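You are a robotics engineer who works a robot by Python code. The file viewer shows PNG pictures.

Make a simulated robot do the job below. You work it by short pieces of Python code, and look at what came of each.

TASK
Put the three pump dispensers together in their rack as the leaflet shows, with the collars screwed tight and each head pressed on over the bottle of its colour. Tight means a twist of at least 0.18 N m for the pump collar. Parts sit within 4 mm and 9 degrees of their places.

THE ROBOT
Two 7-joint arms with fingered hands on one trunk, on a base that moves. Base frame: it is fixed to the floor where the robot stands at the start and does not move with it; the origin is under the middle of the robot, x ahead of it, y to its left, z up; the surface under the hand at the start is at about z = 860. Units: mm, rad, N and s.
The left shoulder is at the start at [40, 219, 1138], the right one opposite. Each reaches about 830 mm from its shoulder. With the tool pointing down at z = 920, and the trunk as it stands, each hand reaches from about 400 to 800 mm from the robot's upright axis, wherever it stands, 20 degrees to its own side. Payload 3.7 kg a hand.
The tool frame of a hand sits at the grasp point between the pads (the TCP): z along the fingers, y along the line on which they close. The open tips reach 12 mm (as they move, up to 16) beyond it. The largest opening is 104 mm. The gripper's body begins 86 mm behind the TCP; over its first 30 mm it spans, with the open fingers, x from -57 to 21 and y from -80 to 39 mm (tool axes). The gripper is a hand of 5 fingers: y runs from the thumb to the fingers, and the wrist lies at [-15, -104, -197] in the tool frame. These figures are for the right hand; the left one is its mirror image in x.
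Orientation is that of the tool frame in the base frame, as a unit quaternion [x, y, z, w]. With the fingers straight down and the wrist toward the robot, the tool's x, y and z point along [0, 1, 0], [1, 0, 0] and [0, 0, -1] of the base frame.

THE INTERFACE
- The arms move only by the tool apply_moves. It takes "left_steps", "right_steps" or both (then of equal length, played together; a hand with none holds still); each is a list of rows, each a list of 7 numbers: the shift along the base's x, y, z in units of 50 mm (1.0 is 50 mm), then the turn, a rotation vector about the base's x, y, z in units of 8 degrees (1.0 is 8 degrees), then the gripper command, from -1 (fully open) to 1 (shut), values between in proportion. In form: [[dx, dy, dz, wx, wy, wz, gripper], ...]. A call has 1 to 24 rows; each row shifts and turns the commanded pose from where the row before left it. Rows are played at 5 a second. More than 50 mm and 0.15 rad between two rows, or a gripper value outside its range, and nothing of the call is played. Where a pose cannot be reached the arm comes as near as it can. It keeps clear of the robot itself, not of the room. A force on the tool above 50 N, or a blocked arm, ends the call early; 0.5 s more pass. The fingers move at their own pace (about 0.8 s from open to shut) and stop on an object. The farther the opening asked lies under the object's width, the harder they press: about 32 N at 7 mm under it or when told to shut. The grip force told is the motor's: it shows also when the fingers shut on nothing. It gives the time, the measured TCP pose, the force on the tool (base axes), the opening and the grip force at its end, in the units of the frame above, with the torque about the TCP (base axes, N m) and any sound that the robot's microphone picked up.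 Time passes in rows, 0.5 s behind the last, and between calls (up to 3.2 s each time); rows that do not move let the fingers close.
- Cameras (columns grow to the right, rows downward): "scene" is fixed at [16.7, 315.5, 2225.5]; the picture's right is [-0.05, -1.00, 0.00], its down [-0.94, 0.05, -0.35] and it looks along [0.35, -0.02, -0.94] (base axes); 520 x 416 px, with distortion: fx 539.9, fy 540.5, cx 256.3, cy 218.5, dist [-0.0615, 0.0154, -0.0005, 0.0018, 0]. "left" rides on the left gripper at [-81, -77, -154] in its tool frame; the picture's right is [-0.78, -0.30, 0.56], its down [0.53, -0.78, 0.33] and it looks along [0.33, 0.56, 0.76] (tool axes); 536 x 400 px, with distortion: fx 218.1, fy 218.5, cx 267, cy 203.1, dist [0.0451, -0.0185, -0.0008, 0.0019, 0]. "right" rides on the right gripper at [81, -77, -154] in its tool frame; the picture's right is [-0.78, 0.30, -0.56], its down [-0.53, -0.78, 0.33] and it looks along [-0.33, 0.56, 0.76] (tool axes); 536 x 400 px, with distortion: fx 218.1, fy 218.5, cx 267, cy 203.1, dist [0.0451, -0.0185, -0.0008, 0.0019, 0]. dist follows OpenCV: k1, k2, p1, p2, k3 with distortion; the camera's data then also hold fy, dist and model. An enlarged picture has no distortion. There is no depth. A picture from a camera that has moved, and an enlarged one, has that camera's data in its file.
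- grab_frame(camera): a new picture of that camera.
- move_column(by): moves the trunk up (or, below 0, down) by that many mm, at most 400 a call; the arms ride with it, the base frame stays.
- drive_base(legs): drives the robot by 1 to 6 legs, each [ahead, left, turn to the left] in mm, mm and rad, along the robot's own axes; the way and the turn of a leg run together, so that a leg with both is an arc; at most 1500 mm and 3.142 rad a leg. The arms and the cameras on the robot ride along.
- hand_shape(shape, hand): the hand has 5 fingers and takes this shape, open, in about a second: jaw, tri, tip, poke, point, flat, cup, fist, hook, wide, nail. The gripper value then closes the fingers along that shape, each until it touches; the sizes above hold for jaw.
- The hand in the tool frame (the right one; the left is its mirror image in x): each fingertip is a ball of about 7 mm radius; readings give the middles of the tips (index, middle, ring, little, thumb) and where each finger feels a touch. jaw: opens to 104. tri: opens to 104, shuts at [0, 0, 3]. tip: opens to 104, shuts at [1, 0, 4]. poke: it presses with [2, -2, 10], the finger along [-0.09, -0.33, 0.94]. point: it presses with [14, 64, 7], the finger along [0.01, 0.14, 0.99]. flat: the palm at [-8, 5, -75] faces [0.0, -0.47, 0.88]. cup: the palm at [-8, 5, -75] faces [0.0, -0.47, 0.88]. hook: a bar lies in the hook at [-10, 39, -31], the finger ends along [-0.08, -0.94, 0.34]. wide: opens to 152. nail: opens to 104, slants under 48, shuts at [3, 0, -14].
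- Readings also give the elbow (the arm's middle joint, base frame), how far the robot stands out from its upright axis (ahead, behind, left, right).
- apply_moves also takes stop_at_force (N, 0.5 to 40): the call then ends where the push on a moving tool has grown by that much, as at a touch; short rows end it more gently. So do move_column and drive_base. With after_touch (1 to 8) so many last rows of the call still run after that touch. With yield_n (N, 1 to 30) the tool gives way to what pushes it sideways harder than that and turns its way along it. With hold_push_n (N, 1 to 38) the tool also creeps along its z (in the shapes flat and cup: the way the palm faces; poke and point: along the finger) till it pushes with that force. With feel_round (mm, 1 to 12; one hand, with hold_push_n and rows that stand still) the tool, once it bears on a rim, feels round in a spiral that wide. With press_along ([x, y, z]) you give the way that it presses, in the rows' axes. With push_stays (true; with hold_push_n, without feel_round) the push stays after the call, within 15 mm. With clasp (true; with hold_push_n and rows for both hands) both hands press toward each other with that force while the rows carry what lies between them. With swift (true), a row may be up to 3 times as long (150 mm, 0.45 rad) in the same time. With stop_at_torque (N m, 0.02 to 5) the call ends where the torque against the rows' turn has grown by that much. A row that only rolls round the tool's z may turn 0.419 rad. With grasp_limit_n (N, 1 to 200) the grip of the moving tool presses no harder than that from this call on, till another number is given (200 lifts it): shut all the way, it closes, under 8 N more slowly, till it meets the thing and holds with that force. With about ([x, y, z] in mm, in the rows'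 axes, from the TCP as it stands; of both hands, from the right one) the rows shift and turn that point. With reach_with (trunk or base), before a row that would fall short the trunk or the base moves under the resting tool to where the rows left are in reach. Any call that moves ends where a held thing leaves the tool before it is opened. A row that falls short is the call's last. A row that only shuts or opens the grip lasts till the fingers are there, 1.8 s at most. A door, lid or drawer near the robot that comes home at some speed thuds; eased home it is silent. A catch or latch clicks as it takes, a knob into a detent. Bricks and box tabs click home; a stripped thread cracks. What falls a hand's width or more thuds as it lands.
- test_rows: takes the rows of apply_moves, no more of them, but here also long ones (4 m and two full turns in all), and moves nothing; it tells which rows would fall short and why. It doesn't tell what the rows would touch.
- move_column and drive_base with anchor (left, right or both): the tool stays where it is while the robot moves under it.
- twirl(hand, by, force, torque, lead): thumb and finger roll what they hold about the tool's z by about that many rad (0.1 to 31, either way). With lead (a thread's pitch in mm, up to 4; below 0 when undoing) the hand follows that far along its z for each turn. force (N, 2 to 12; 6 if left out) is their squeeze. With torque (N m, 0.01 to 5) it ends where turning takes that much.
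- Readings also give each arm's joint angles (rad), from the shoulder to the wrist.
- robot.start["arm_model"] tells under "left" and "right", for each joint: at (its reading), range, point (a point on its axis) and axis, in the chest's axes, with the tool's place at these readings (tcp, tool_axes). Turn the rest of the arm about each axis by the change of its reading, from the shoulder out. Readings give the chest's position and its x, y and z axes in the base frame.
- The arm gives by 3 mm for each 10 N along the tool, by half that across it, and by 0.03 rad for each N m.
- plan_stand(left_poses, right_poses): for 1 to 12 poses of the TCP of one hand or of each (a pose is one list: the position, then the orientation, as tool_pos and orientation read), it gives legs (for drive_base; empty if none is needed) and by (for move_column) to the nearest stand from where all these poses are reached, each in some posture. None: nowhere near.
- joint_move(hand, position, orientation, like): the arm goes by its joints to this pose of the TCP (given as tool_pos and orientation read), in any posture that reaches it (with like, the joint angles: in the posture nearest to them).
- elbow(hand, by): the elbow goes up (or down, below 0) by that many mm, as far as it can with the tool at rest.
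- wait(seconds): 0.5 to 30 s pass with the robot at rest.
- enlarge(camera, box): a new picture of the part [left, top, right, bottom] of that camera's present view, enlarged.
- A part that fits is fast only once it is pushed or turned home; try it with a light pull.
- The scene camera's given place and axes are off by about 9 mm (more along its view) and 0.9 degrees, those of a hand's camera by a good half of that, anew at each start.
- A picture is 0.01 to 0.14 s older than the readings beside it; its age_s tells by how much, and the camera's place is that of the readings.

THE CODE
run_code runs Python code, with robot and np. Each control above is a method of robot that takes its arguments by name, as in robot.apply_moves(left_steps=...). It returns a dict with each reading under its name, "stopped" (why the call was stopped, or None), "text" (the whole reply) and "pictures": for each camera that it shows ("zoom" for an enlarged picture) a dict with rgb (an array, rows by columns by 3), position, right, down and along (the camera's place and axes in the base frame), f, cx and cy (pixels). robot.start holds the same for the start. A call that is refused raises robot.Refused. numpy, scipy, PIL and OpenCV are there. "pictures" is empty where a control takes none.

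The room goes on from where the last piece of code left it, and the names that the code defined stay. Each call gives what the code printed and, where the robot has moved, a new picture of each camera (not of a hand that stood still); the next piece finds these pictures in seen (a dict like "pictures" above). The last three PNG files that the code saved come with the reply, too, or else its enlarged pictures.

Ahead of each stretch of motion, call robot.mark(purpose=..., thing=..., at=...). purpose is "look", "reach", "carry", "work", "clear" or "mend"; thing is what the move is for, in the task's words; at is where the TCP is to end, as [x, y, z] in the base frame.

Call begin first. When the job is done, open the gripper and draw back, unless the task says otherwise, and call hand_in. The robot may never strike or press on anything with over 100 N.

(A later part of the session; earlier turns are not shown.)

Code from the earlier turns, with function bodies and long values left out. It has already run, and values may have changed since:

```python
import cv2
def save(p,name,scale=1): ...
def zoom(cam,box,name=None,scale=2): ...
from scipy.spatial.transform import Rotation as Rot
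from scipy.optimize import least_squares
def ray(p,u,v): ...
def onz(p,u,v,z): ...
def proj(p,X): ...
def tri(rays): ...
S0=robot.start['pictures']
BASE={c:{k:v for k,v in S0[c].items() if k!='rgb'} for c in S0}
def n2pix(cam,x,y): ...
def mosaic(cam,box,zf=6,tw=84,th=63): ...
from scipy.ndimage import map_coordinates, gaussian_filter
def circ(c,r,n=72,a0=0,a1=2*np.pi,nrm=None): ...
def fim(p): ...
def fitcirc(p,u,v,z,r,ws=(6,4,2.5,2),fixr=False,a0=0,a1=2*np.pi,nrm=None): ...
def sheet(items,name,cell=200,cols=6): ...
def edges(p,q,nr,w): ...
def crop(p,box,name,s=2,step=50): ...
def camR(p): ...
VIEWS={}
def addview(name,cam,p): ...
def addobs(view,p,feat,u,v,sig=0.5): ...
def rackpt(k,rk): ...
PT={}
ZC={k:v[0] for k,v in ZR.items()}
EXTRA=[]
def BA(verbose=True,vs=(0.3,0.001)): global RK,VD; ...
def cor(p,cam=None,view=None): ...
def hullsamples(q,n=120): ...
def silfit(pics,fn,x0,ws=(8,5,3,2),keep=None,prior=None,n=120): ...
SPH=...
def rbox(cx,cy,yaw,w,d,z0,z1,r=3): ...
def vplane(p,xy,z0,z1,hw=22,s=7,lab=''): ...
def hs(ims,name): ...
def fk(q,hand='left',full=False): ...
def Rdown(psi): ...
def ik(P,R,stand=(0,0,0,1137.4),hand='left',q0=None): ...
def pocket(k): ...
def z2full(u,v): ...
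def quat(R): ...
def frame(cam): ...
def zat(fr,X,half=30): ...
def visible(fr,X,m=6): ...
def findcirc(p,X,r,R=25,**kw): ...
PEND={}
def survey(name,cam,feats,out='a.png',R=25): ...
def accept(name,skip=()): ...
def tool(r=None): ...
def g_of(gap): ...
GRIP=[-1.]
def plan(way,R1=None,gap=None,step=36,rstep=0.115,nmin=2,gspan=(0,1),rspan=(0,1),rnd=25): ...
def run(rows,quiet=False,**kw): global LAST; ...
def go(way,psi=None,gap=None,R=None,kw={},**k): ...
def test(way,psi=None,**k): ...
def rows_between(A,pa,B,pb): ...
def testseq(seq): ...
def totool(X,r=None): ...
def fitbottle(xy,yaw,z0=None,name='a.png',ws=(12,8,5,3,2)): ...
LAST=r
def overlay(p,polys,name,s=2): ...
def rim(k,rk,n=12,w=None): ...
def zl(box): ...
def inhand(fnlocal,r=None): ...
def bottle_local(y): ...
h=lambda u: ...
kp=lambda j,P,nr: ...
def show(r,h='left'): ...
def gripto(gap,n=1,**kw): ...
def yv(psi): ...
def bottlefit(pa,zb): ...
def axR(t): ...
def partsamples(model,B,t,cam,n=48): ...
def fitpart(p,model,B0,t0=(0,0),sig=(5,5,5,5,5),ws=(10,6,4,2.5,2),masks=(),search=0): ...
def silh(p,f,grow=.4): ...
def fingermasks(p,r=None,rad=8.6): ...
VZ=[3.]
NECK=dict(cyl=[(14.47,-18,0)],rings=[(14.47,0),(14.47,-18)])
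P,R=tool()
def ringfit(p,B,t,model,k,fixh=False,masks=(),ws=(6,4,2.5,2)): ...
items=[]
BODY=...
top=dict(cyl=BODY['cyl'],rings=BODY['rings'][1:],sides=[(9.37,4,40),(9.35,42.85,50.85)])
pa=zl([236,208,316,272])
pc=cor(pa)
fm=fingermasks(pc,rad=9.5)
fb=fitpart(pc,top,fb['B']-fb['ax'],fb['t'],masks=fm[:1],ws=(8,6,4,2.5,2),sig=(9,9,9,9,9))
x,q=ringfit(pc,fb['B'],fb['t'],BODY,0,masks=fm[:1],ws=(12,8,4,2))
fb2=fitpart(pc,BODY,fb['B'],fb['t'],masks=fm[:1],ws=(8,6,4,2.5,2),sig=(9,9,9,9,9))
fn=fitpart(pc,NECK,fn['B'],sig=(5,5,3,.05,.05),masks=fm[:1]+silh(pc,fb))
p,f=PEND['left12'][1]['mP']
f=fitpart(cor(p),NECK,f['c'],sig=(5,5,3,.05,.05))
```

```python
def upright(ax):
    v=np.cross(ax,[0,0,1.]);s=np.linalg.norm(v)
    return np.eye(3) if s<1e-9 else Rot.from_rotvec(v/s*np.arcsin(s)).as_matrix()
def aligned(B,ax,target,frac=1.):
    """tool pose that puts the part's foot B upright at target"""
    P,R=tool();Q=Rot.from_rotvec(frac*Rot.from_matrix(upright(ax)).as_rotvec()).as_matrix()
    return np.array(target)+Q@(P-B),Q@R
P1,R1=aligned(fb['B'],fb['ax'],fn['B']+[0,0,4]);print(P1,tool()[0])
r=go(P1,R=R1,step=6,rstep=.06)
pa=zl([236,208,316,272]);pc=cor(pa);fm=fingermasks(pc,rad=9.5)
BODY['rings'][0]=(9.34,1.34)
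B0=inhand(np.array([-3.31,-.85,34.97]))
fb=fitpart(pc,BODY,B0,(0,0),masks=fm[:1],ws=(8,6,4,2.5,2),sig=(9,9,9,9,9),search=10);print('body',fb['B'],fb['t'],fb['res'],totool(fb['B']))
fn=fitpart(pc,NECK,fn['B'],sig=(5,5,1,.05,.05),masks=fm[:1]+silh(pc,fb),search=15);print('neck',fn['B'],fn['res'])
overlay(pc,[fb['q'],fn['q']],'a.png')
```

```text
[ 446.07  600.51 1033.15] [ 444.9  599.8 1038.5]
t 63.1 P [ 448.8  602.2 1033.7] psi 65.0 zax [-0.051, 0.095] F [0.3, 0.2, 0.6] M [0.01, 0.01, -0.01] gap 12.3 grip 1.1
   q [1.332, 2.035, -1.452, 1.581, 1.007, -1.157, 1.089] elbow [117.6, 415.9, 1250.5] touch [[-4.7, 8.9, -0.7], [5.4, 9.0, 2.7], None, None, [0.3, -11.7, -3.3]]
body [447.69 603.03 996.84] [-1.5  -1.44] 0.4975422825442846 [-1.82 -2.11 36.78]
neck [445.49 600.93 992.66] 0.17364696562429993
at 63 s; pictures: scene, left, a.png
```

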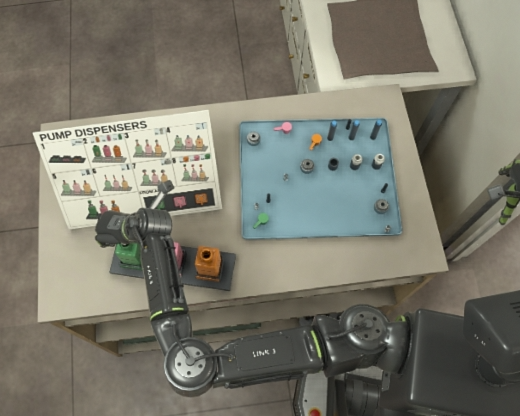

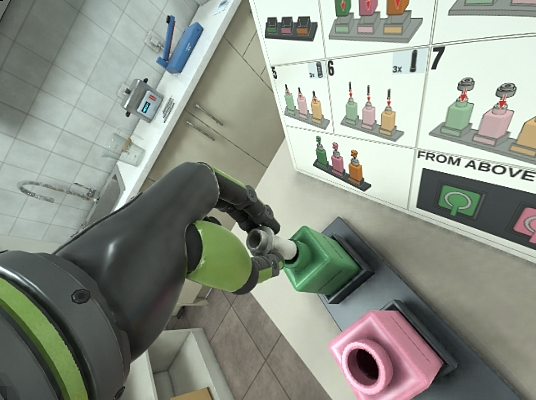

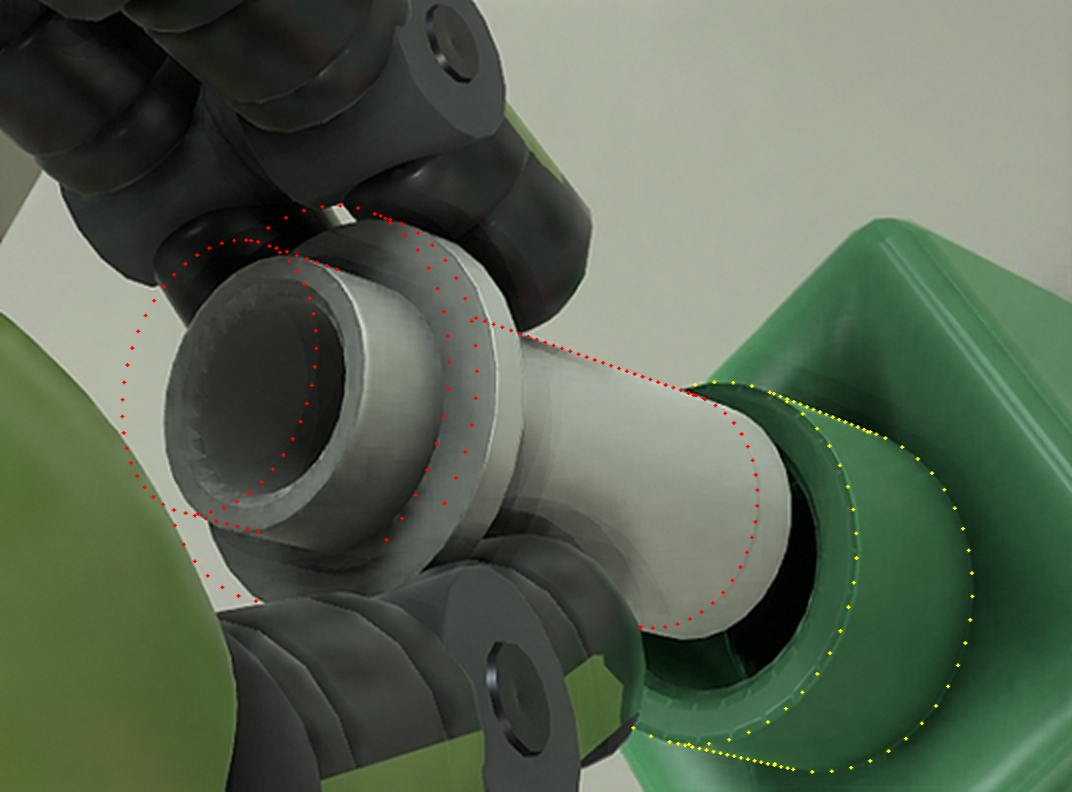

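```python
P0_,R0_=tool(robot.start);cs0=S0['left'];CT=(np.array(cs0['position'])-P0_)@R0_;CR=R0_.T@camR(cs0);print(CT,CR.round(4).tolist())
def ptool(p):
    R=camR(p)@CR.T;return np.array(p['position'])-R@CT,R
print(ptool(pa)[0],tool()[0],np.degrees(Rot.from_matrix(ptool(pa)[1]@tool()[1].T).as_rotvec()))
fr=frame('left');print(ptool(fr)[0],robot.grab_frame(camera='left').keys())
for vn in ('left10','left11','left12','left8'):print(vn,ptool(PEND[vn][0])[0])
```

```text
[ -81.62  -74.48 -153.89] [[-0.7764, 0.5341, 0.3346], [-0.2963, -0.7778, 0.5542], [0.5563, 0.3312, 0.7622]]
[ 447.62  600.04 1032.53] [ 448.8  602.2 1033.7] [ 0.16 -0.06 -0.09]
[ 447.62  600.04 1032.53] dict_keys(['stopped', 'text', 'taken', 'pictures'])
left10 [683.91  54.16 932.44]
left11 [685.5   55.09 906.12]
left12 [ 445.53  599.71 1040.22]
left8 [ 598.34   26.07 1002.23]
at 63 s; pictures: none, as the robot has not moved
```

```python
RD=dict(left0=(474.2,352.4,1089.8,0),left1=(613.1,120.0,1088.9,-14.7),left2=(591.4,152.6,1006.9,45.3),left3=(540.6,114.2,1003.6,46.3),left4=(542.4,117.5,952.2,47.7),left5=(445.9,603.8,1003.6,78.5),left6=(664.7,257.3,1002.6,61.2),left7=(426,507.5,1002.8,78.9),left8=(600.1,26.6,1002.8,17.6),left9=(407.5,407.9,1004.6,79.2),left10=(686.7,54.1,933.2,15),left11=(686.2,55.7,906.3,15))
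cts=np.array([(VIEWS[v]['o']-np.array(d[:3]))@Rdown(d[3]) for v,d in RD.items()]);crs=Rot.from_matrix([Rdown(d[3]).T@VIEWS[v]['R'] for v,d in RD.items()])
print(cts,cts.mean(0),cts.std(0));CT=np.array([-81,-77,-154.])*.5+.5*cts.mean(0);CR=crs.mean().as_matrix();print(CR.round(4).tolist(),np.degrees((crs*crs.mean().inv()).as_rotvec()).std(0))
BA(vs=(0.8,0.0015))
CUR=[None]
def sync(p): CUR[0]=(LAST['time'],*ptool(p))
def tool(r=None):
    if r is None and CUR[0] is not None and CUR[0][0]==LAST['time']:return CUR[0][1].copy(),CUR[0][2].copy()
    r=r or LAST;return np.array(r['left_tool_pos'],float),Rot.from_quat(r['left_orientation']).as_matrix()
def look(box):
    p=zl(box);sync(p);return cor(p)
pc=look([236,208,316,272]);fm=fingermasks(pc,rad=9.5)
B0=inhand(np.array([-3.31,-.85,34.97]))
fb=fitpart(pc,BODY,B0,(0,0),masks=fm[:1],ws=(8,6,4,2.5,2),sig=(9,9,9,9,9),search=30);print('body',fb['B'],fb['t'],fb['res'],totool(fb['B']))
fn=fitpart(pc,NECK,fn['B'],sig=(5,5,1,.05,.05),masks=fm[:1]+silh(pc,fb),search=15);print('neck',fn['B'],fn['res'])
overlay(pc,[fb['q'],fn['q']],'a.png')
```

```text
[[ -81.4   -74.7  -153.9 ]
 [ -81.02  -75.93 -154.8 ]
 [ -81.27  -76.58 -154.8 ]
 [ -81.97  -75.06 -153.2 ]
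 [ -80.23  -75.99 -154.6 ]
 [ -81.66  -77.37 -154.8 ]
 [ -82.19  -77.26 -152.9 ]
 [ -82.07  -77.04 -154.7 ]
 [ -81.52  -77.06 -153.  ]
 [ -83.14  -75.05 -154.3 ]
 [ -80.74  -77.33 -153.1 ]
 [ -81.9   -75.68 -153.6 ]] [ -81.59  -76.25 -153.97] [0.72 0.94 0.75]
[[-0.7763, 0.5347, 0.3338], [-0.2961, -0.7769, 0.5557], [0.5564, 0.3325, 0.7614]] [0.17 0.06 0.08]
scene [ 3.61 -5.03  1.22] [0.37 0.25 0.27] sd [1.72 1.75 2.94] [0.06 0.07 0.09]
left [ 0.74  0.65 -4.65] [-0.14  0.19  0.13] sd [1.52 1.01 2.03] [0.07 0.05 0.08]
right [-3.92  0.   -5.91] [ 0.01  0.14 -0.01] sd [1.63 1.38 2.17] [0.15 0.13 0.15]
rack [426.92 504.25  -0.2   99.88  63.13 900.01 318.38  98.25 869.33] -11.467057885736704 [0.85 0.9  0.  ]
{'b': np.float64(911.7), 'c': np.float64(887.2), 'h': np.float64(885.6), 'n': np.float64(984.6), 'p': np.float64(904.7), 't': np.float64(948.1)} [2.62 2.63 2.64 2.59 2.63 2.61]
{'b1': [686.9, 55.5], 'b2': [685.4, -6.4], 'b3': [683.8, -68.3], 'c1': [781.9, 273.4], 'c2': [686.7, 128.4], 'c3': [554.6, -62.2], 'hG': [534.2, 260.9], 'hO': [765.6, 95.8], 'hP': [808.7, 177.1], 'nG': [589.6, 151.9], 'nO': [596.9, 25.9], 'nP': [665.2, 256.9], 'p1': [591.2, 243.4], 'p2': [603.2, -75.0], 'p3': [808.0, -0.9], 't1': [776.8, 53.2], 't2': [775.2, -8.7], 't3': [773.6, -70.6]}
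rms 0.5097658644579153 [('left0', 'RG_nl', [0.3, 2.7])]
{'left0': [0.92, 0.23, -0.5, -0.02, -0.05, 0.04], 'right0': [-0.85, -0.11, -1.15, -0.02, -0.03, 0.03], 'left1': [0.19, 0.27, 0.02, 0.03, -0.03, -0.02], 'right1': [-0.31, 0.0, -0.12, 0.0, 0.01, -0.0], 'left2': [0.19, -0.16, 0.14, 0.0, 0.05, 0.04], 'left3': [-0.67, 1.15, -0.9, 0.0, 0.03, -0.02], 'left4': [0.35, -0.16, -0.01, 0.01, 0.04, 0.04], 'left5': [0.33, 0.59, 0.02, -0.03, -0.0, -0.0], 'left6': [0.14, -0.88, 0.34, 0.01, -0.04, -0.02], 'left7': [0.72, 0.1, 0.4, 0.01, 0.02, -0.05], 'left8': [-0.07, -0.49, -0.64, -0.04, -0.05, 0.02], 'left9': [-0.68, 0.02, 0.16, -0.01, -0.04, 0.02], 'left10': [-0.25, -1.04, 0.12, 0.01, 0.0, 0.01], 'left11': [-0.2, 0.65, 0.24, -0.01, 0.06, -0.0]}
body [448.3  601.4  995.47] [-0.56 -1.12] 0.1519803297342727 [-3.06 -2.78 36.75]
neck [445.35 601.28 992.81] 0.18447013790146558
at 63 s; pictures: a.png
```

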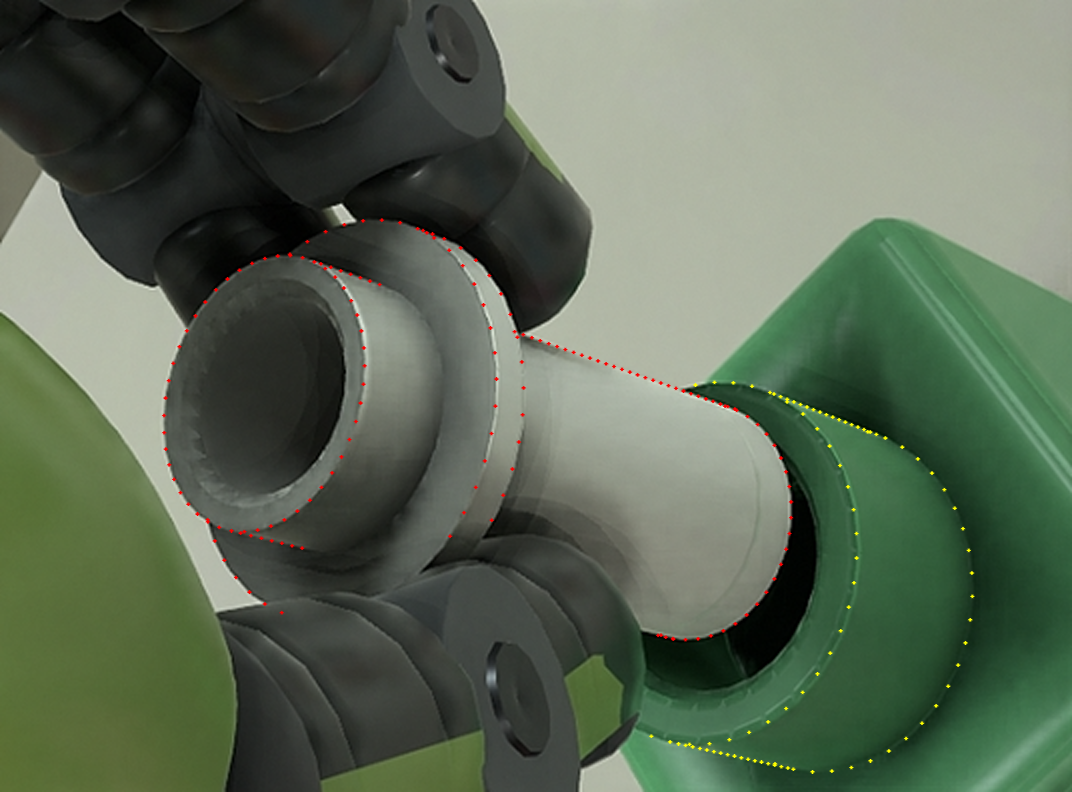

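```python
def rel(d,n=2,rv=(0,0,0),g=None,**kw):
    g=GRIP[0] if g is None else g
    return run([[*(np.array(d,float)/50/n).tolist(),*(np.array(rv,float)/8/n).tolist(),g]]*n,**kw)
def inh(f):
    P,R=tool();return (f['B']-P)@R,f['ax']@R
def outh(ih):
    P,R=tool();a=R@ih[1];return P+R@ih[0],(np.degrees(-np.arcsin(a[1])),np.degrees(np.arctan2(a[0],a[2])))
ih=inh(fb);d=fn['B']-fb['B'];d[2]=0;print(d)
r=rel(d,1)
pc=look([236,208,316,272]);fm=fingermasks(pc,rad=9.5)
fb=fitpart(pc,BODY,*outh(ih),masks=fm[:1],ws=(6,4,2.5,2),sig=(9,9,9,9,9),search=12);print('body',fb['B'],fb['t'],fb['res'],totool(fb['B']))
fn=fitpart(pc,NECK,fn['B'],sig=(5,5,1,.05,.05),masks=fm[:1]+silh(pc,fb),search=20);print('neck',fn['B'],fn['res'],fn['B']-fb['B'])
overlay(pc,[fb['q'],fn['q']],'a.png')
```

```text
[-2.95 -0.12  0.  ]
t 63.7 P [ 444.3  602.2 1032.4] psi 65.0 zax [-0.059, 0.095] F [-1.1, -0.1, -0.8] M [-0.02, -0.01, -0.01] gap 14.8 grip 0.3
   q [1.328, 2.04, -1.45, 1.583, 1.009, -1.161, 1.082] elbow [116.5, 416.9, 1250.3] touch [None, [5.9, 8.8, 0.9], None, None, [1.6, -11.0, -0.9]]
body [445.48 600.56 996.51] [-2.09 -0.31] 0.15113607062954015 [-3.29 -4.12 36.2 ]
neck [446.72 601.55 993.7 ] 0.22251190763775403 [ 1.24  0.99 -2.81]
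at 64 s; pictures: scene, left, a.png
```

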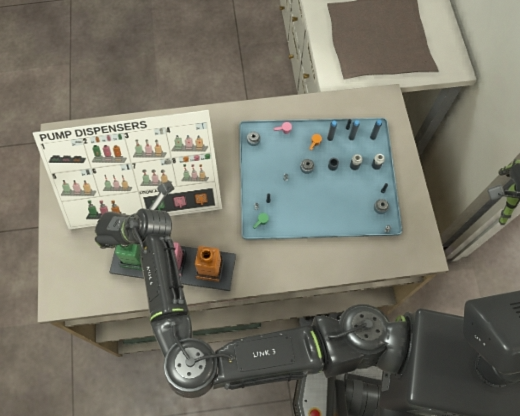

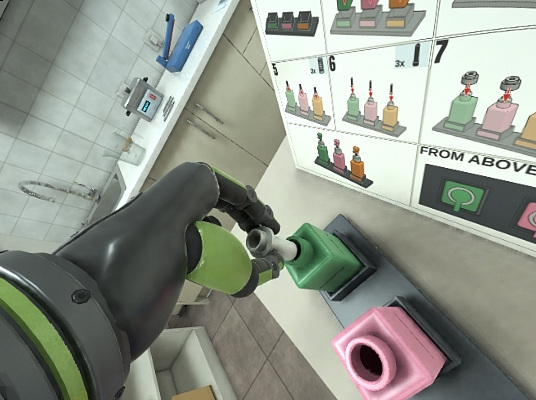

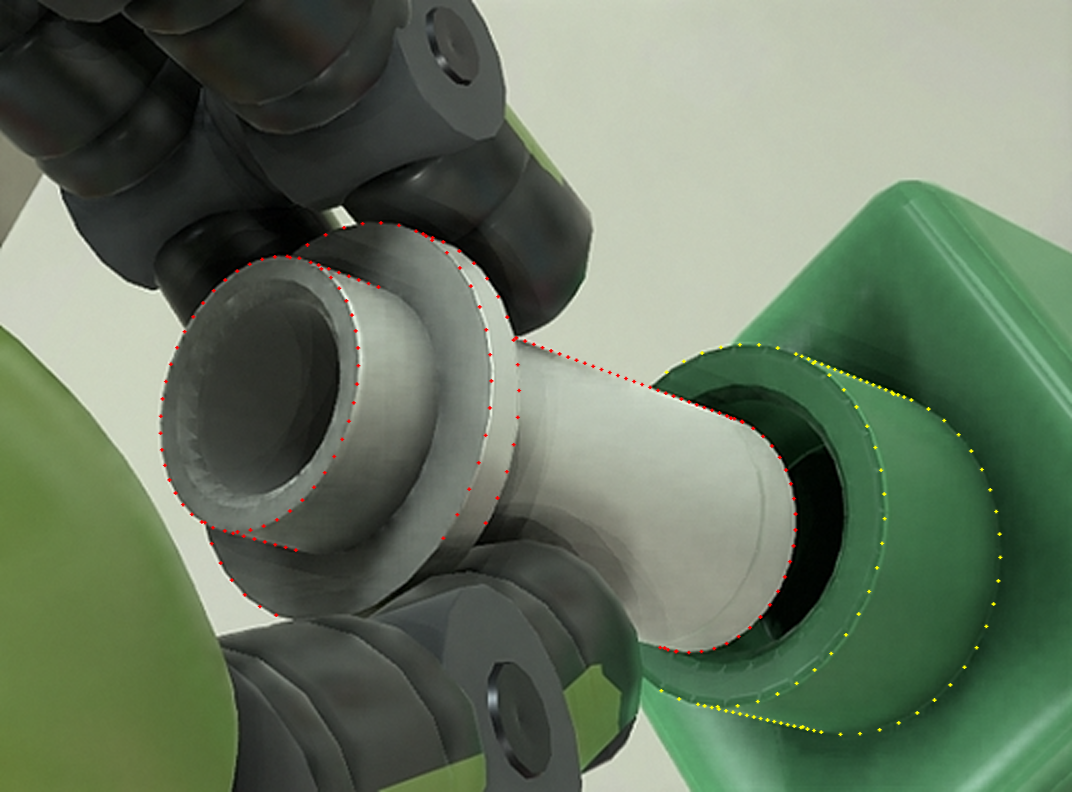

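```python
g=GRIP[0]
rows=[[1.0/50,.8/50,-1/50,0,0,0,g]]+[[0,0,-3/50,0,0,0,g]]*11
r=run(rows,stop_at_force=2.5);print(r['left_fingertips'])
pc=look([236,208,316,272]);fm=fingermasks(pc,rad=9.5)
ft=np.array(r['left_fingertips']);print(inhand(ft[[0,1,4]]))
save(pc,'a.png',2)
survey('left13','left',['mP'],'b.png',R=25)
p,f=PEND['left13'][1]['mP'];f=fitpart(cor(p),NECK,f['c'],sig=(5,5,3,.05,.05));print(f['B'],f['res'])
```

```text
t 66.5 P [ 446.6  603.6 1007.7] psi 64.9 zax [-0.059, 0.095] F [0.0, -0.4, 1.0] M [-0.02, -0.01, 0.02] gap 14.3 grip 0.3
   q [1.319, 2.023, -1.527, 1.571, 0.99, -1.093, 1.136] elbow [121.3, 415.5, 1249.7] touch [[-6.4, 8.6, 3.0], [6.1, 10.4, 0.8], None, None, [0.0, -13.5, 5.6]]
    ["stopped in row 12 (left hand): the force on the tool changed by as much as was asked; the commanded pose now lies on the row's line, as far along as the tool got"]
[[-8.8, 11.3, 4.4], [9.0, 12.9, 4.0], [24.9, -7.1, -56.7], [36.4, -8.1, -63.2], [-0.1, -17.3, 2.5]]
[[ 459.69  610.31 1003.3 ]
 [ 444.3   619.15 1005.49]
 [ 439.81  587.92 1004.24]]
mP d [-2.84 -0.14] r 14.48 e 0.47
[425.24 504.01 994.14] 0.2326020379045021
at 67 s; pictures: scene, left, a.png, b.png
```

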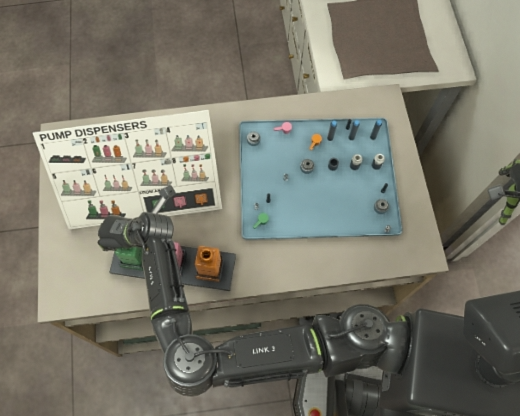

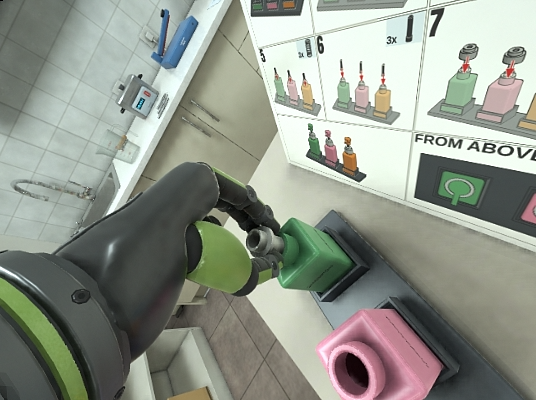

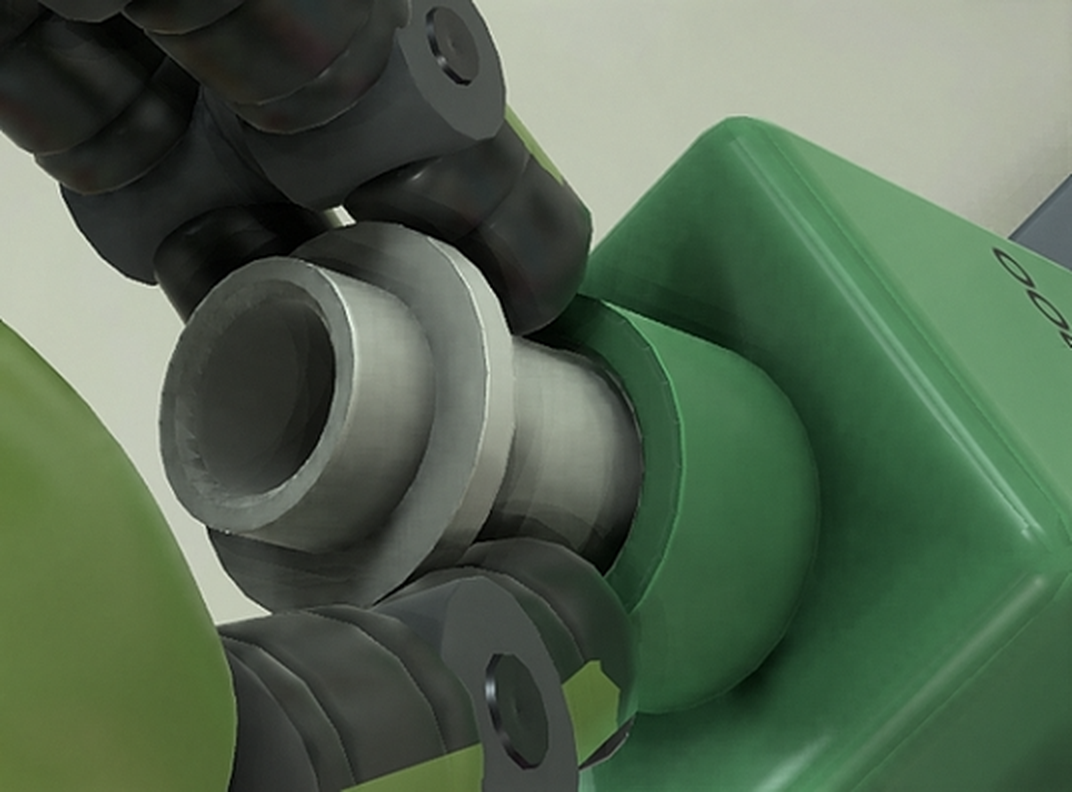

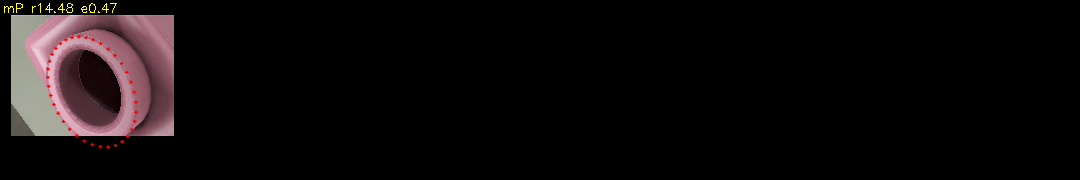

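```python
EXTRA.append(lambda cal,rk,zc,pt:[((CR@cal['left'][:3])[2]+5.9)/.1])
mm={k:PT['m'+k].copy() for k in 'GPO'}
BA(vs=(0.8,0.0015));VZ[0]=0
ZC['m']=ZC['n']+8.6
for k in 'GPO':PT['m'+k]=np.r_[mm[k][:2]-[.8,0],ZC['m']]
robot.mark(purpose='clear',thing='pump body',at=[446,602,1040])
r=rel([0,0,1],2,g=g_of(40))
pc=look([236,208,326,280]);fm=fingermasks(pc,rad=9.5)
top=dict(cyl=BODY['cyl'],rings=BODY['rings'][1:],sides=[(9.35,42.85,50.85)])
fb=fitpart(pc,top,PT['mG']-[0,0,40],masks=fm[:1],ws=(6,4,2.5,2),sig=(9,9,9,1,1),search=25);print('body',fb['B']+[0,0,40],fb['t'],fb['res'],PT['mG'])
overlay(pc,[fb['q']],'a.png')
```

```text
scene [ 3.63 -5.94 -1.27] [0.38 0.26 0.27] sd [1.72 1.57 2.05] [0.06 0.07 0.09]
left [-0.91 -0.24 -6.97] [-0.13  0.19  0.14] sd [0.59 0.67 0.46] [0.07 0.05 0.08]
right [-2.62 -0.63 -8.02] [0.03 0.15 0.02] sd [1.2  1.27 1.21] [0.14 0.13 0.15]
rack [426.91 504.12  -0.2   99.86  63.11 903.05 318.29  98.23 872.39] -11.474043080622035 [0.85 0.89 0.  ]
{'b': np.float64(914.7), 'c': np.float64(890.3), 'h': np.float64(888.6), 'n': np.float64(987.6), 'p': np.float64(907.7), 't': np.float64(951.1)} [0.52 0.55 0.56 0.42 0.58 0.47]
{'b1': [686.8, 55.4], 'b2': [685.2, -6.5], 'b3': [683.6, -68.3], 'c1': [781.8, 273.3], 'c2': [686.6, 128.4], 'c3': [554.5, -62.2], 'hG': [534.1, 260.8], 'hO': [765.4, 95.7], 'hP': [808.5, 177.0], 'nG': [589.5, 151.8], 'nO': [596.8, 25.9], 'nP': [665.1, 256.8], 'p1': [591.1, 243.3], 'p2': [603.0, -75.0], 'p3': [807.9, -0.9], 't1': [776.6, 53.1], 't2': [775.0, -8.7], 't3': [773.4, -70.6]}
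rms 0.5095358010122765 [('left0', 'RG_nl', [0.3, 2.7])]
{'left0': [1.0, 0.14, -0.46, -0.02, -0.05, 0.04], 'right0': [-0.53, -0.42, -1.32, -0.05, -0.03, 0.01], 'left1': [0.26, 0.23, 0.04, 0.03, -0.03, -0.02], 'right1': [-0.21, -0.04, -0.17, 0.0, 0.01, 0.0], 'left2': [0.18, -0.15, 0.17, 0.0, 0.05, 0.04], 'left3': [-0.71, 1.14, -0.85, 0.0, 0.03, -0.02], 'left4': [0.32, -0.18, 0.02, 0.01, 0.04, 0.04], 'left5': [0.35, 0.6, 0.0, -0.03, -0.0, -0.0], 'left6': [0.12, -0.85, 0.37, 0.01, -0.04, -0.02], 'left7': [0.73, 0.11, 0.4, 0.01, 0.02, -0.05], 'left8': [-0.07, -0.49, -0.62, -0.04, -0.05, 0.02], 'left9': [-0.68, 0.03, 0.16, -0.01, -0.04, 0.02], 'left10': [-0.24, -1.03, 0.11, 0.01, 0.0, 0.01], 'left11': [-0.2, 0.66, 0.23, -0.01, 0.06, -0.01]}
t 68.0 P [ 446.6  603.6 1008.1] psi 64.9 zax [-0.059, 0.095] F [0.0, 0.4, 1.0] M [-0.01, -0.01, -0.05] gap 39.6 grip 0.1
   q [1.319, 2.023, -1.525, 1.573, 0.988, -1.094, 1.138] elbow [121.3, 415.5, 1249.7] touch None
body [446.51 601.28 997.97] [-0.04 -0.17] 0.1826724393528738 [446.78 601.74 996.22]
at 68 s; pictures: scene, left, a.png
```

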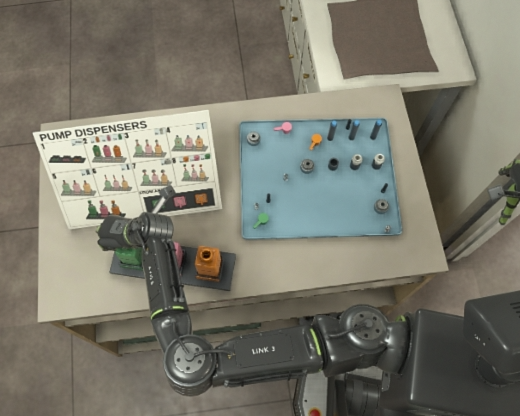

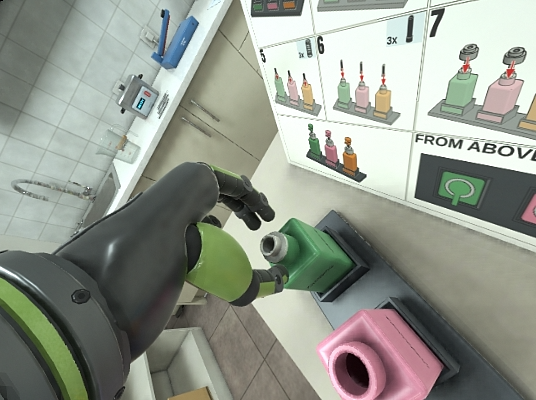

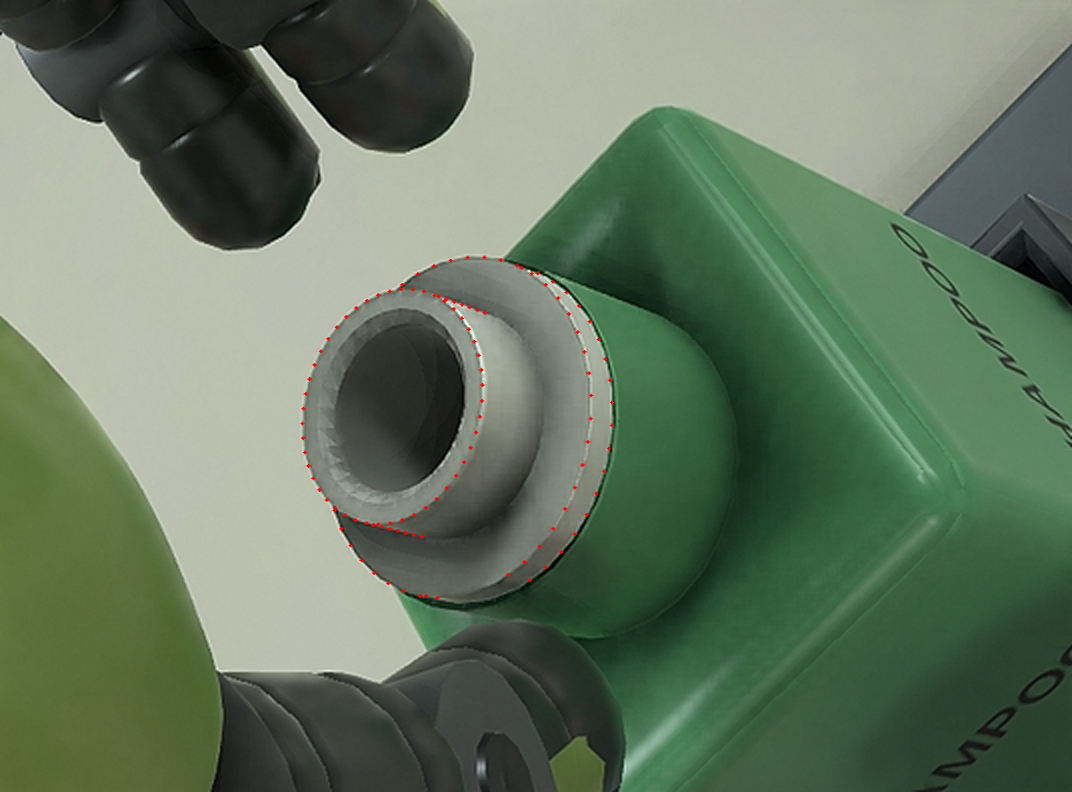

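```python
def boxat(X,hw=40,hh=32):
    P,R=tool();c=dict(BASE['left']);c.update(position=P+R@CT,right=R@CR[:,0],down=R@CR[:,1],along=R@CR[:,2],cam='left')
    u,v=proj(cor(c),X)[0];return [u-hw,v-hh,u+hw,v+hh]
def seebody(B0,name='a.png',sigz=1.5):
    pc=look(boxat(B0+[0,0,40]));fm=fingermasks(pc,rad=9)
    f=fitpart(pc,top,B0,masks=fm,ws=(6,4,2.5,2),sig=(9,9,sigz,.5,.5),search=40);print('body',f['B'],f['t'],'res %.2f'%f['res'],'d',f['B']-B0)
    overlay(pc,[f['q']],name,1);return f
robot.mark(purpose='reach',thing='pump body',at=[685,-6,910])
P,R=tool();c=np.r_[PT['b2'][:2],0]
r=go([P+[0,0,36],[560,250,1040],c+[-10,10,985],c+[0,0,960],c+[0,0,934]],10,gap=42,rnd=[14,80,40,12],rspan=(.08,.85))
f=seebody(PT['b2']-[0,0,50])
```

```text
t 73.2 P [686.5  -8.5 933.1] psi 10.0 zax [-0.002, -0.006] F [0.1, -0.3, 0.8] M [0.01, -0.04, 0.02] gap 41.1 grip 0.1
   q [1.264, 0.777, -1.407, 1.66, 0.719, -1.377, 1.375] elbow [433.0, 246.0, 1145.9] touch None
body [685.84  -6.71 866.26] [ 0.34 -0.11] res 0.29 d [ 0.61 -0.25  1.55]
at 73 s; pictures: scene, left, a.png
```

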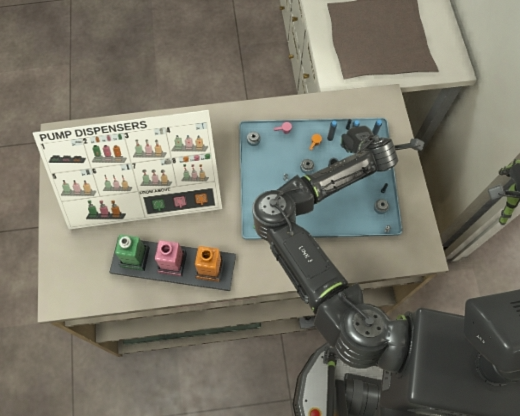

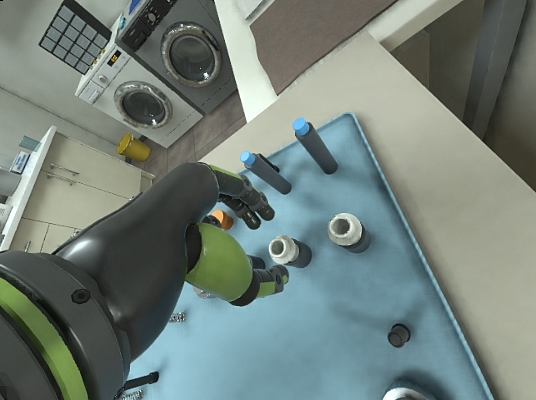

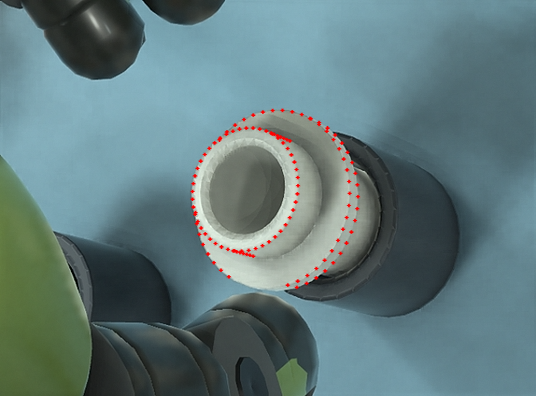

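```python
r=go([f['B'][0],f['B'][1],910.6],10,step=12)
r=gripto(0,1,grasp_limit_n=6);print(r['left_fingertips'])
pc=look([236,208,316,272]);fm=fingermasks(pc,rad=9)
fb=fitpart(pc,top,f['B'],masks=fm,ws=(8,6,4,2.5,2),sig=(9,9,3,3,3),search=40);print('body',fb['B'],fb['t'],fb['res'],totool(fb['B']));ih=inh(fb)
overlay(pc,[fb['q']],'a.png',1)
```

```text
t 75.2 P [683.6  -5.  908.6] psi 10.1 zax [-0.002, -0.006] F [0.2, 0.6, 0.3] M [0.01, -0.05, 0.0] gap 41.1 grip 0.1
   q [1.216, 0.773, -1.415, 1.648, 0.677, -1.34, 1.396] elbow [429.8, 248.6, 1137.5] touch None
t 76.5 P [683.8  -4.5 908.1] psi 10.1 zax [-0.002, -0.006] F [0.5, -0.5, 0.1] M [0.0, 0.02, -0.02] gap 21.9 grip 6.3
   q [1.216, 0.773, -1.415, 1.646, 0.677, -1.339, 1.396] elbow [429.8, 248.6, 1137.5] touch [[-5.7, 12.0, 3.6], [6.5, 10.6, 2.7], None, None, [1.5, -15.7, 1.5]]
[[-8.2, 16.1, 3.4], [8.9, 14.8, 4.7], [26.0, -6.6, -58.3], [36.2, -7.6, -64.5], [0.6, -20.1, 3.1]]
body [687.26  -6.41 866.53] [ 0.24 -4.39] 0.3082249734856365 [-1.02  1.86 42.96]
at 76 s; pictures: scene, left, a.png
```

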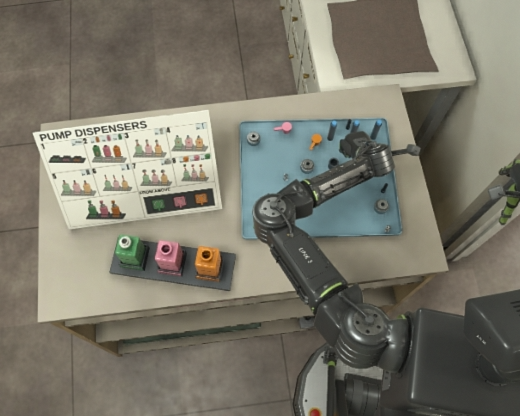

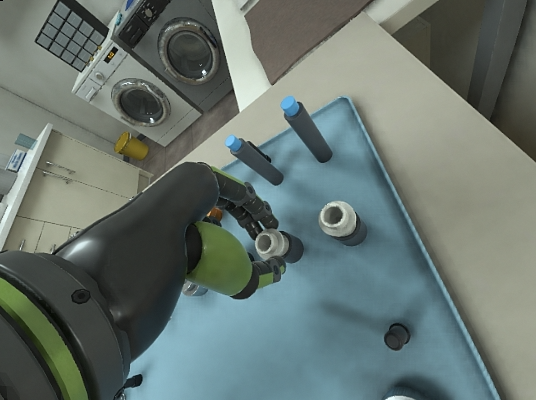

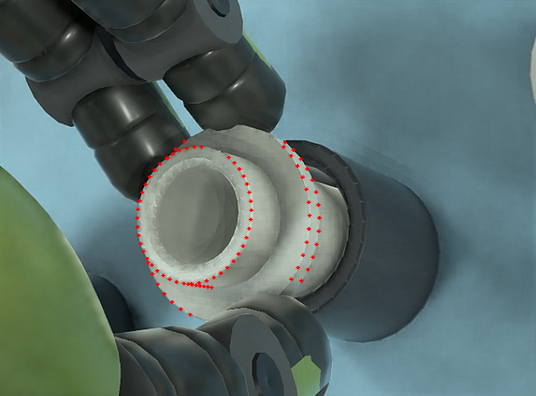

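```python
def pose_for(ih,target,psi,frac=1.):
    R=Rdown(psi);Q=Rot.from_rotvec(frac*Rot.from_matrix(upright(R@ih[1])).as_rotvec()).as_matrix();R=Q@R
    return np.array(target)-R@ih[0],R
def seeinsert(model,ih,tmodel,T0,name='a.png',box=None,sigB=(9,9,9,9,9),sigz=1.0,search=20,ws=(8,6,4,2.5,2),rad=9):
    pc=look(box or [236,208,316,272]);fm=fingermasks(pc,rad=rad)
    fb=fitpart(pc,model,*outh(ih),masks=fm[:1],ws=ws,sig=sigB,search=search)
    fn=fitpart(pc,tmodel,T0,sig=(5,5,sigz,.05,.05),masks=fm[:1]+silh(pc,fb),search=30,ws=(6,4,2.5,2))
    print('part',fb['B'],'tilt',fb['t'],'res %.2f'%fb['res'],'in tool',totool(fb['B']));print('target',fn['B'],'res %.2f'%fn['res'],'offset',fn['B']-fb['B'])
    overlay(pc,[fb['q'],fn['q']],name);return fb,fn,pc
robot.mark(purpose='carry',thing='pump body',at=[427,504,1003])
P,R=tool();P1,R1=pose_for(ih,PT['mP']+[0,0,7],65,.7)
r=go([P+[1,0,45],[640,70,1055],P1+[10,-50,18],P1+[0,0,16],P1],R=R1,rnd=[15,50,25,8],rspan=(.12,.85))
fb,fn,pc=seeinsert(BODY,ih,NECK,PT['mP'],search=30,ws=(14,10,6,4,2.5,2),box=[236,208,322,276])
```

```text
t 81.1 P [ 423.6  505.2 1046.3] psi 65.1 zax [-0.035, -0.046] F [0.8, 0.6, -0.8] M [0.02, -0.02, 0.01] gap 18.1 grip 6.1
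   q [1.388, 2.157, -1.408, 1.908, 1.112, -1.328, 1.223] elbow [77.3, 409.5, 1255.5] touch [[-5.8, 10.8, 2.8], [6.0, 10.5, 3.1], None, None, [1.0, -14.9, 3.3]]
part [ 424.68  504.59 1003.69] tilt [ 1.61 -0.06] res 0.10 in tool [-1.01  2.15 42.51]
target [425.84 503.09 996.29] res 0.16 offset [ 1.16 -1.5  -7.41]
at 81 s; pictures: scene, left, a.png
```

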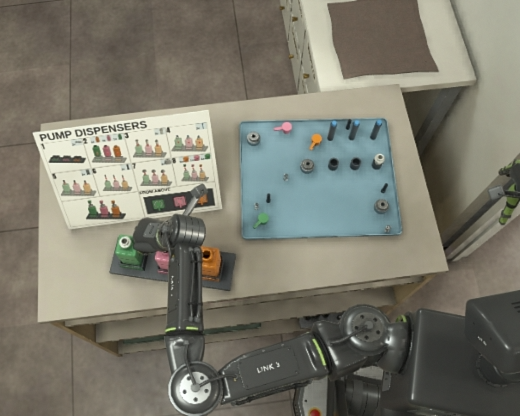

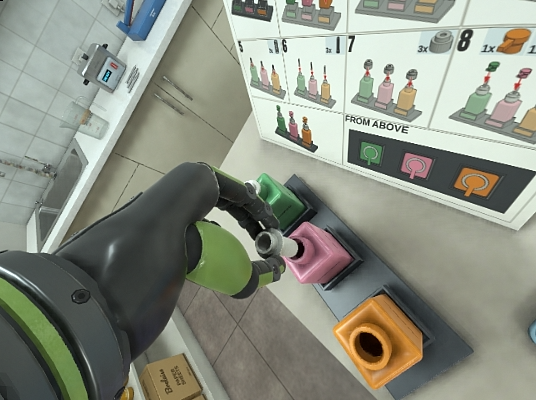

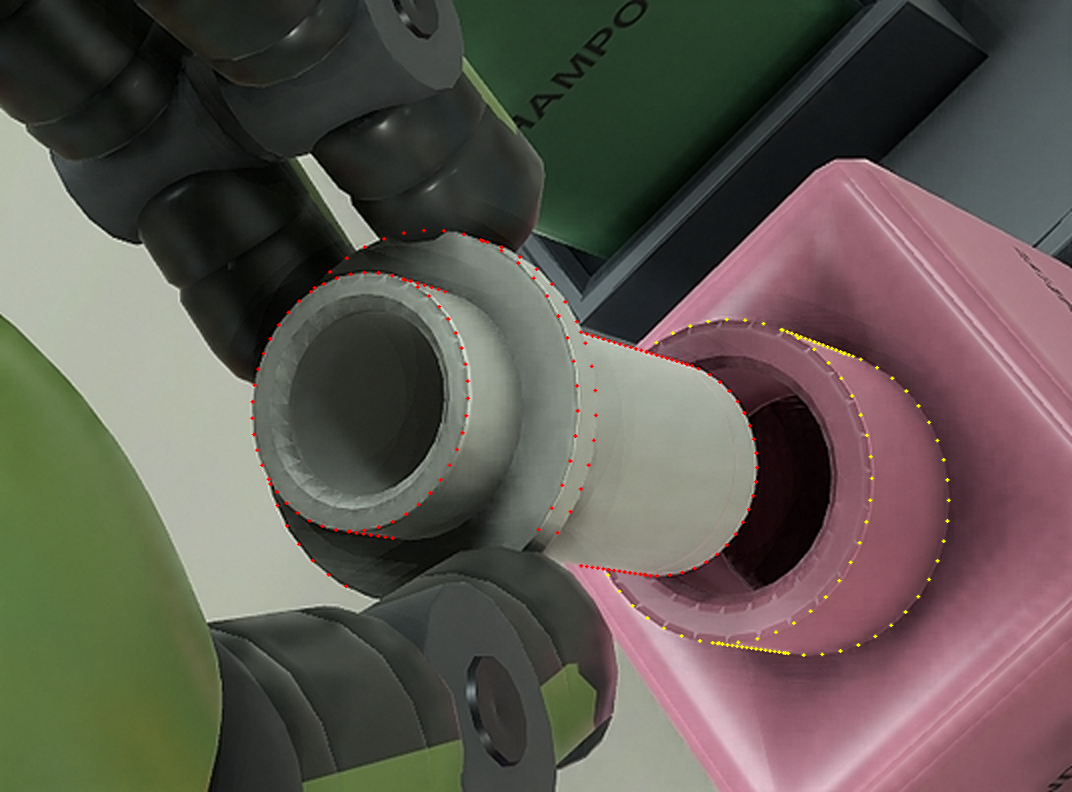

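```python
def insert(fb,T,depth,force=3,step=4.5,clear=3,frac=1.,**kw):
    """centre the foot 'clear' mm over T, upright, then go down to 'depth' below T"""
    P,R=tool();P1,R1=aligned(fb['B'],fb['ax'],np.array(T)+[0,0,clear],frac);g=GRIP[0]
    rv=np.degrees(Rot.from_matrix(R1@R.T).as_rotvec());d=P1-P
    n=max(1,int(np.ceil(np.linalg.norm(d)/4.5)),int(np.ceil(np.linalg.norm(rv)/2.5)))
    rows=[[*(d/50/n).tolist(),*(rv/8/n).tolist(),g]]*n;m=int(np.ceil((depth+clear)/step))
    rows+=[[0,0,-(depth+clear)/m/50,0,0,0,g]]*m
    z0=P1[2]-clear;r=run(rows,stop_at_force=force,**kw);print('went in by %.1f'%(z0-r['left_tool_pos'][2]));return r
r=insert(fb,fn['B'],38)
```

```text
t 84.3 P [ 426.   505.  1003.4] psi 65.2 zax [-0.031, -0.067] F [-0.7, 0.3, 0.2] M [-0.02, -0.01, -0.01] gap 18.0 grip 5.8
   q [1.379, 2.143, -1.525, 1.892, 1.082, -1.218, 1.279] elbow [82.5, 411.2, 1250.4] touch [[-8.0, 11.1, 4.9], [5.7, 11.0, 2.3], None, None, [-0.4, -14.0, 2.8]]
    ["stopped in row 12 (left hand): the force on the tool changed by as much as was asked; the commanded pose now lies on the row's line, as far along as the tool got"]
went in by 35.4
at 84 s; pictures: scene, left
```

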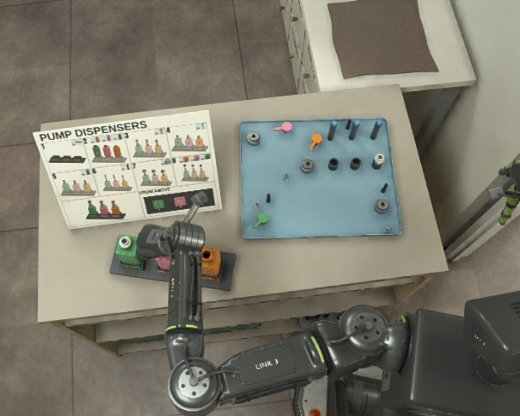

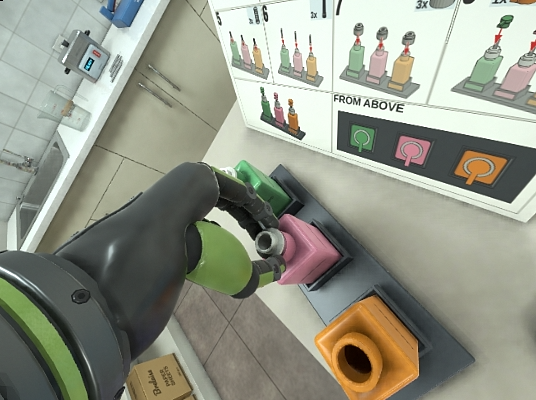

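```python
robot.mark(purpose='clear',thing='pump body',at=[426,505,1040])
r=gripto(42,1,quiet=True)
f=seebody(PT['mP']-[0,0,40],'b.png',sigz=5)
robot.mark(purpose='reach',thing='pump body',at=[685,-68,910])
P,R=tool();c=np.r_[PT['b3'][:2],0]+1.5*yv(5)
r=go([P+[0,0,38],[560,220,1040],c+[-10,10,985],c+[0,0,960],c+[0,0,930]],5,gap=42,rnd=[14,80,40,12],rspan=(.08,.85))
f=seebody(PT['b3']-[0,0,50])
```

```text
body [426.29 502.74 957.29] [-0.22  0.02] res 0.27 d [-0.19 -1.04  1.07]
t 90.9 P [683.5 -69.3 927.8] psi 4.8 zax [-0.003, -0.003] F [1.3, -0.1, 0.6] M [0.01, -0.07, 0.01] gap 41.6 grip 0.1
   q [1.25, 0.627, -1.408, 1.58, 0.686, -1.37, 1.349] elbow [450.7, 201.2, 1141.7] touch None
body [685.48 -67.19 865.23] [ 0.59 -0.7 ] res 0.29 d [1.86 1.14 0.52]
at 91 s; pictures: scene, left, b.png, a.png
```

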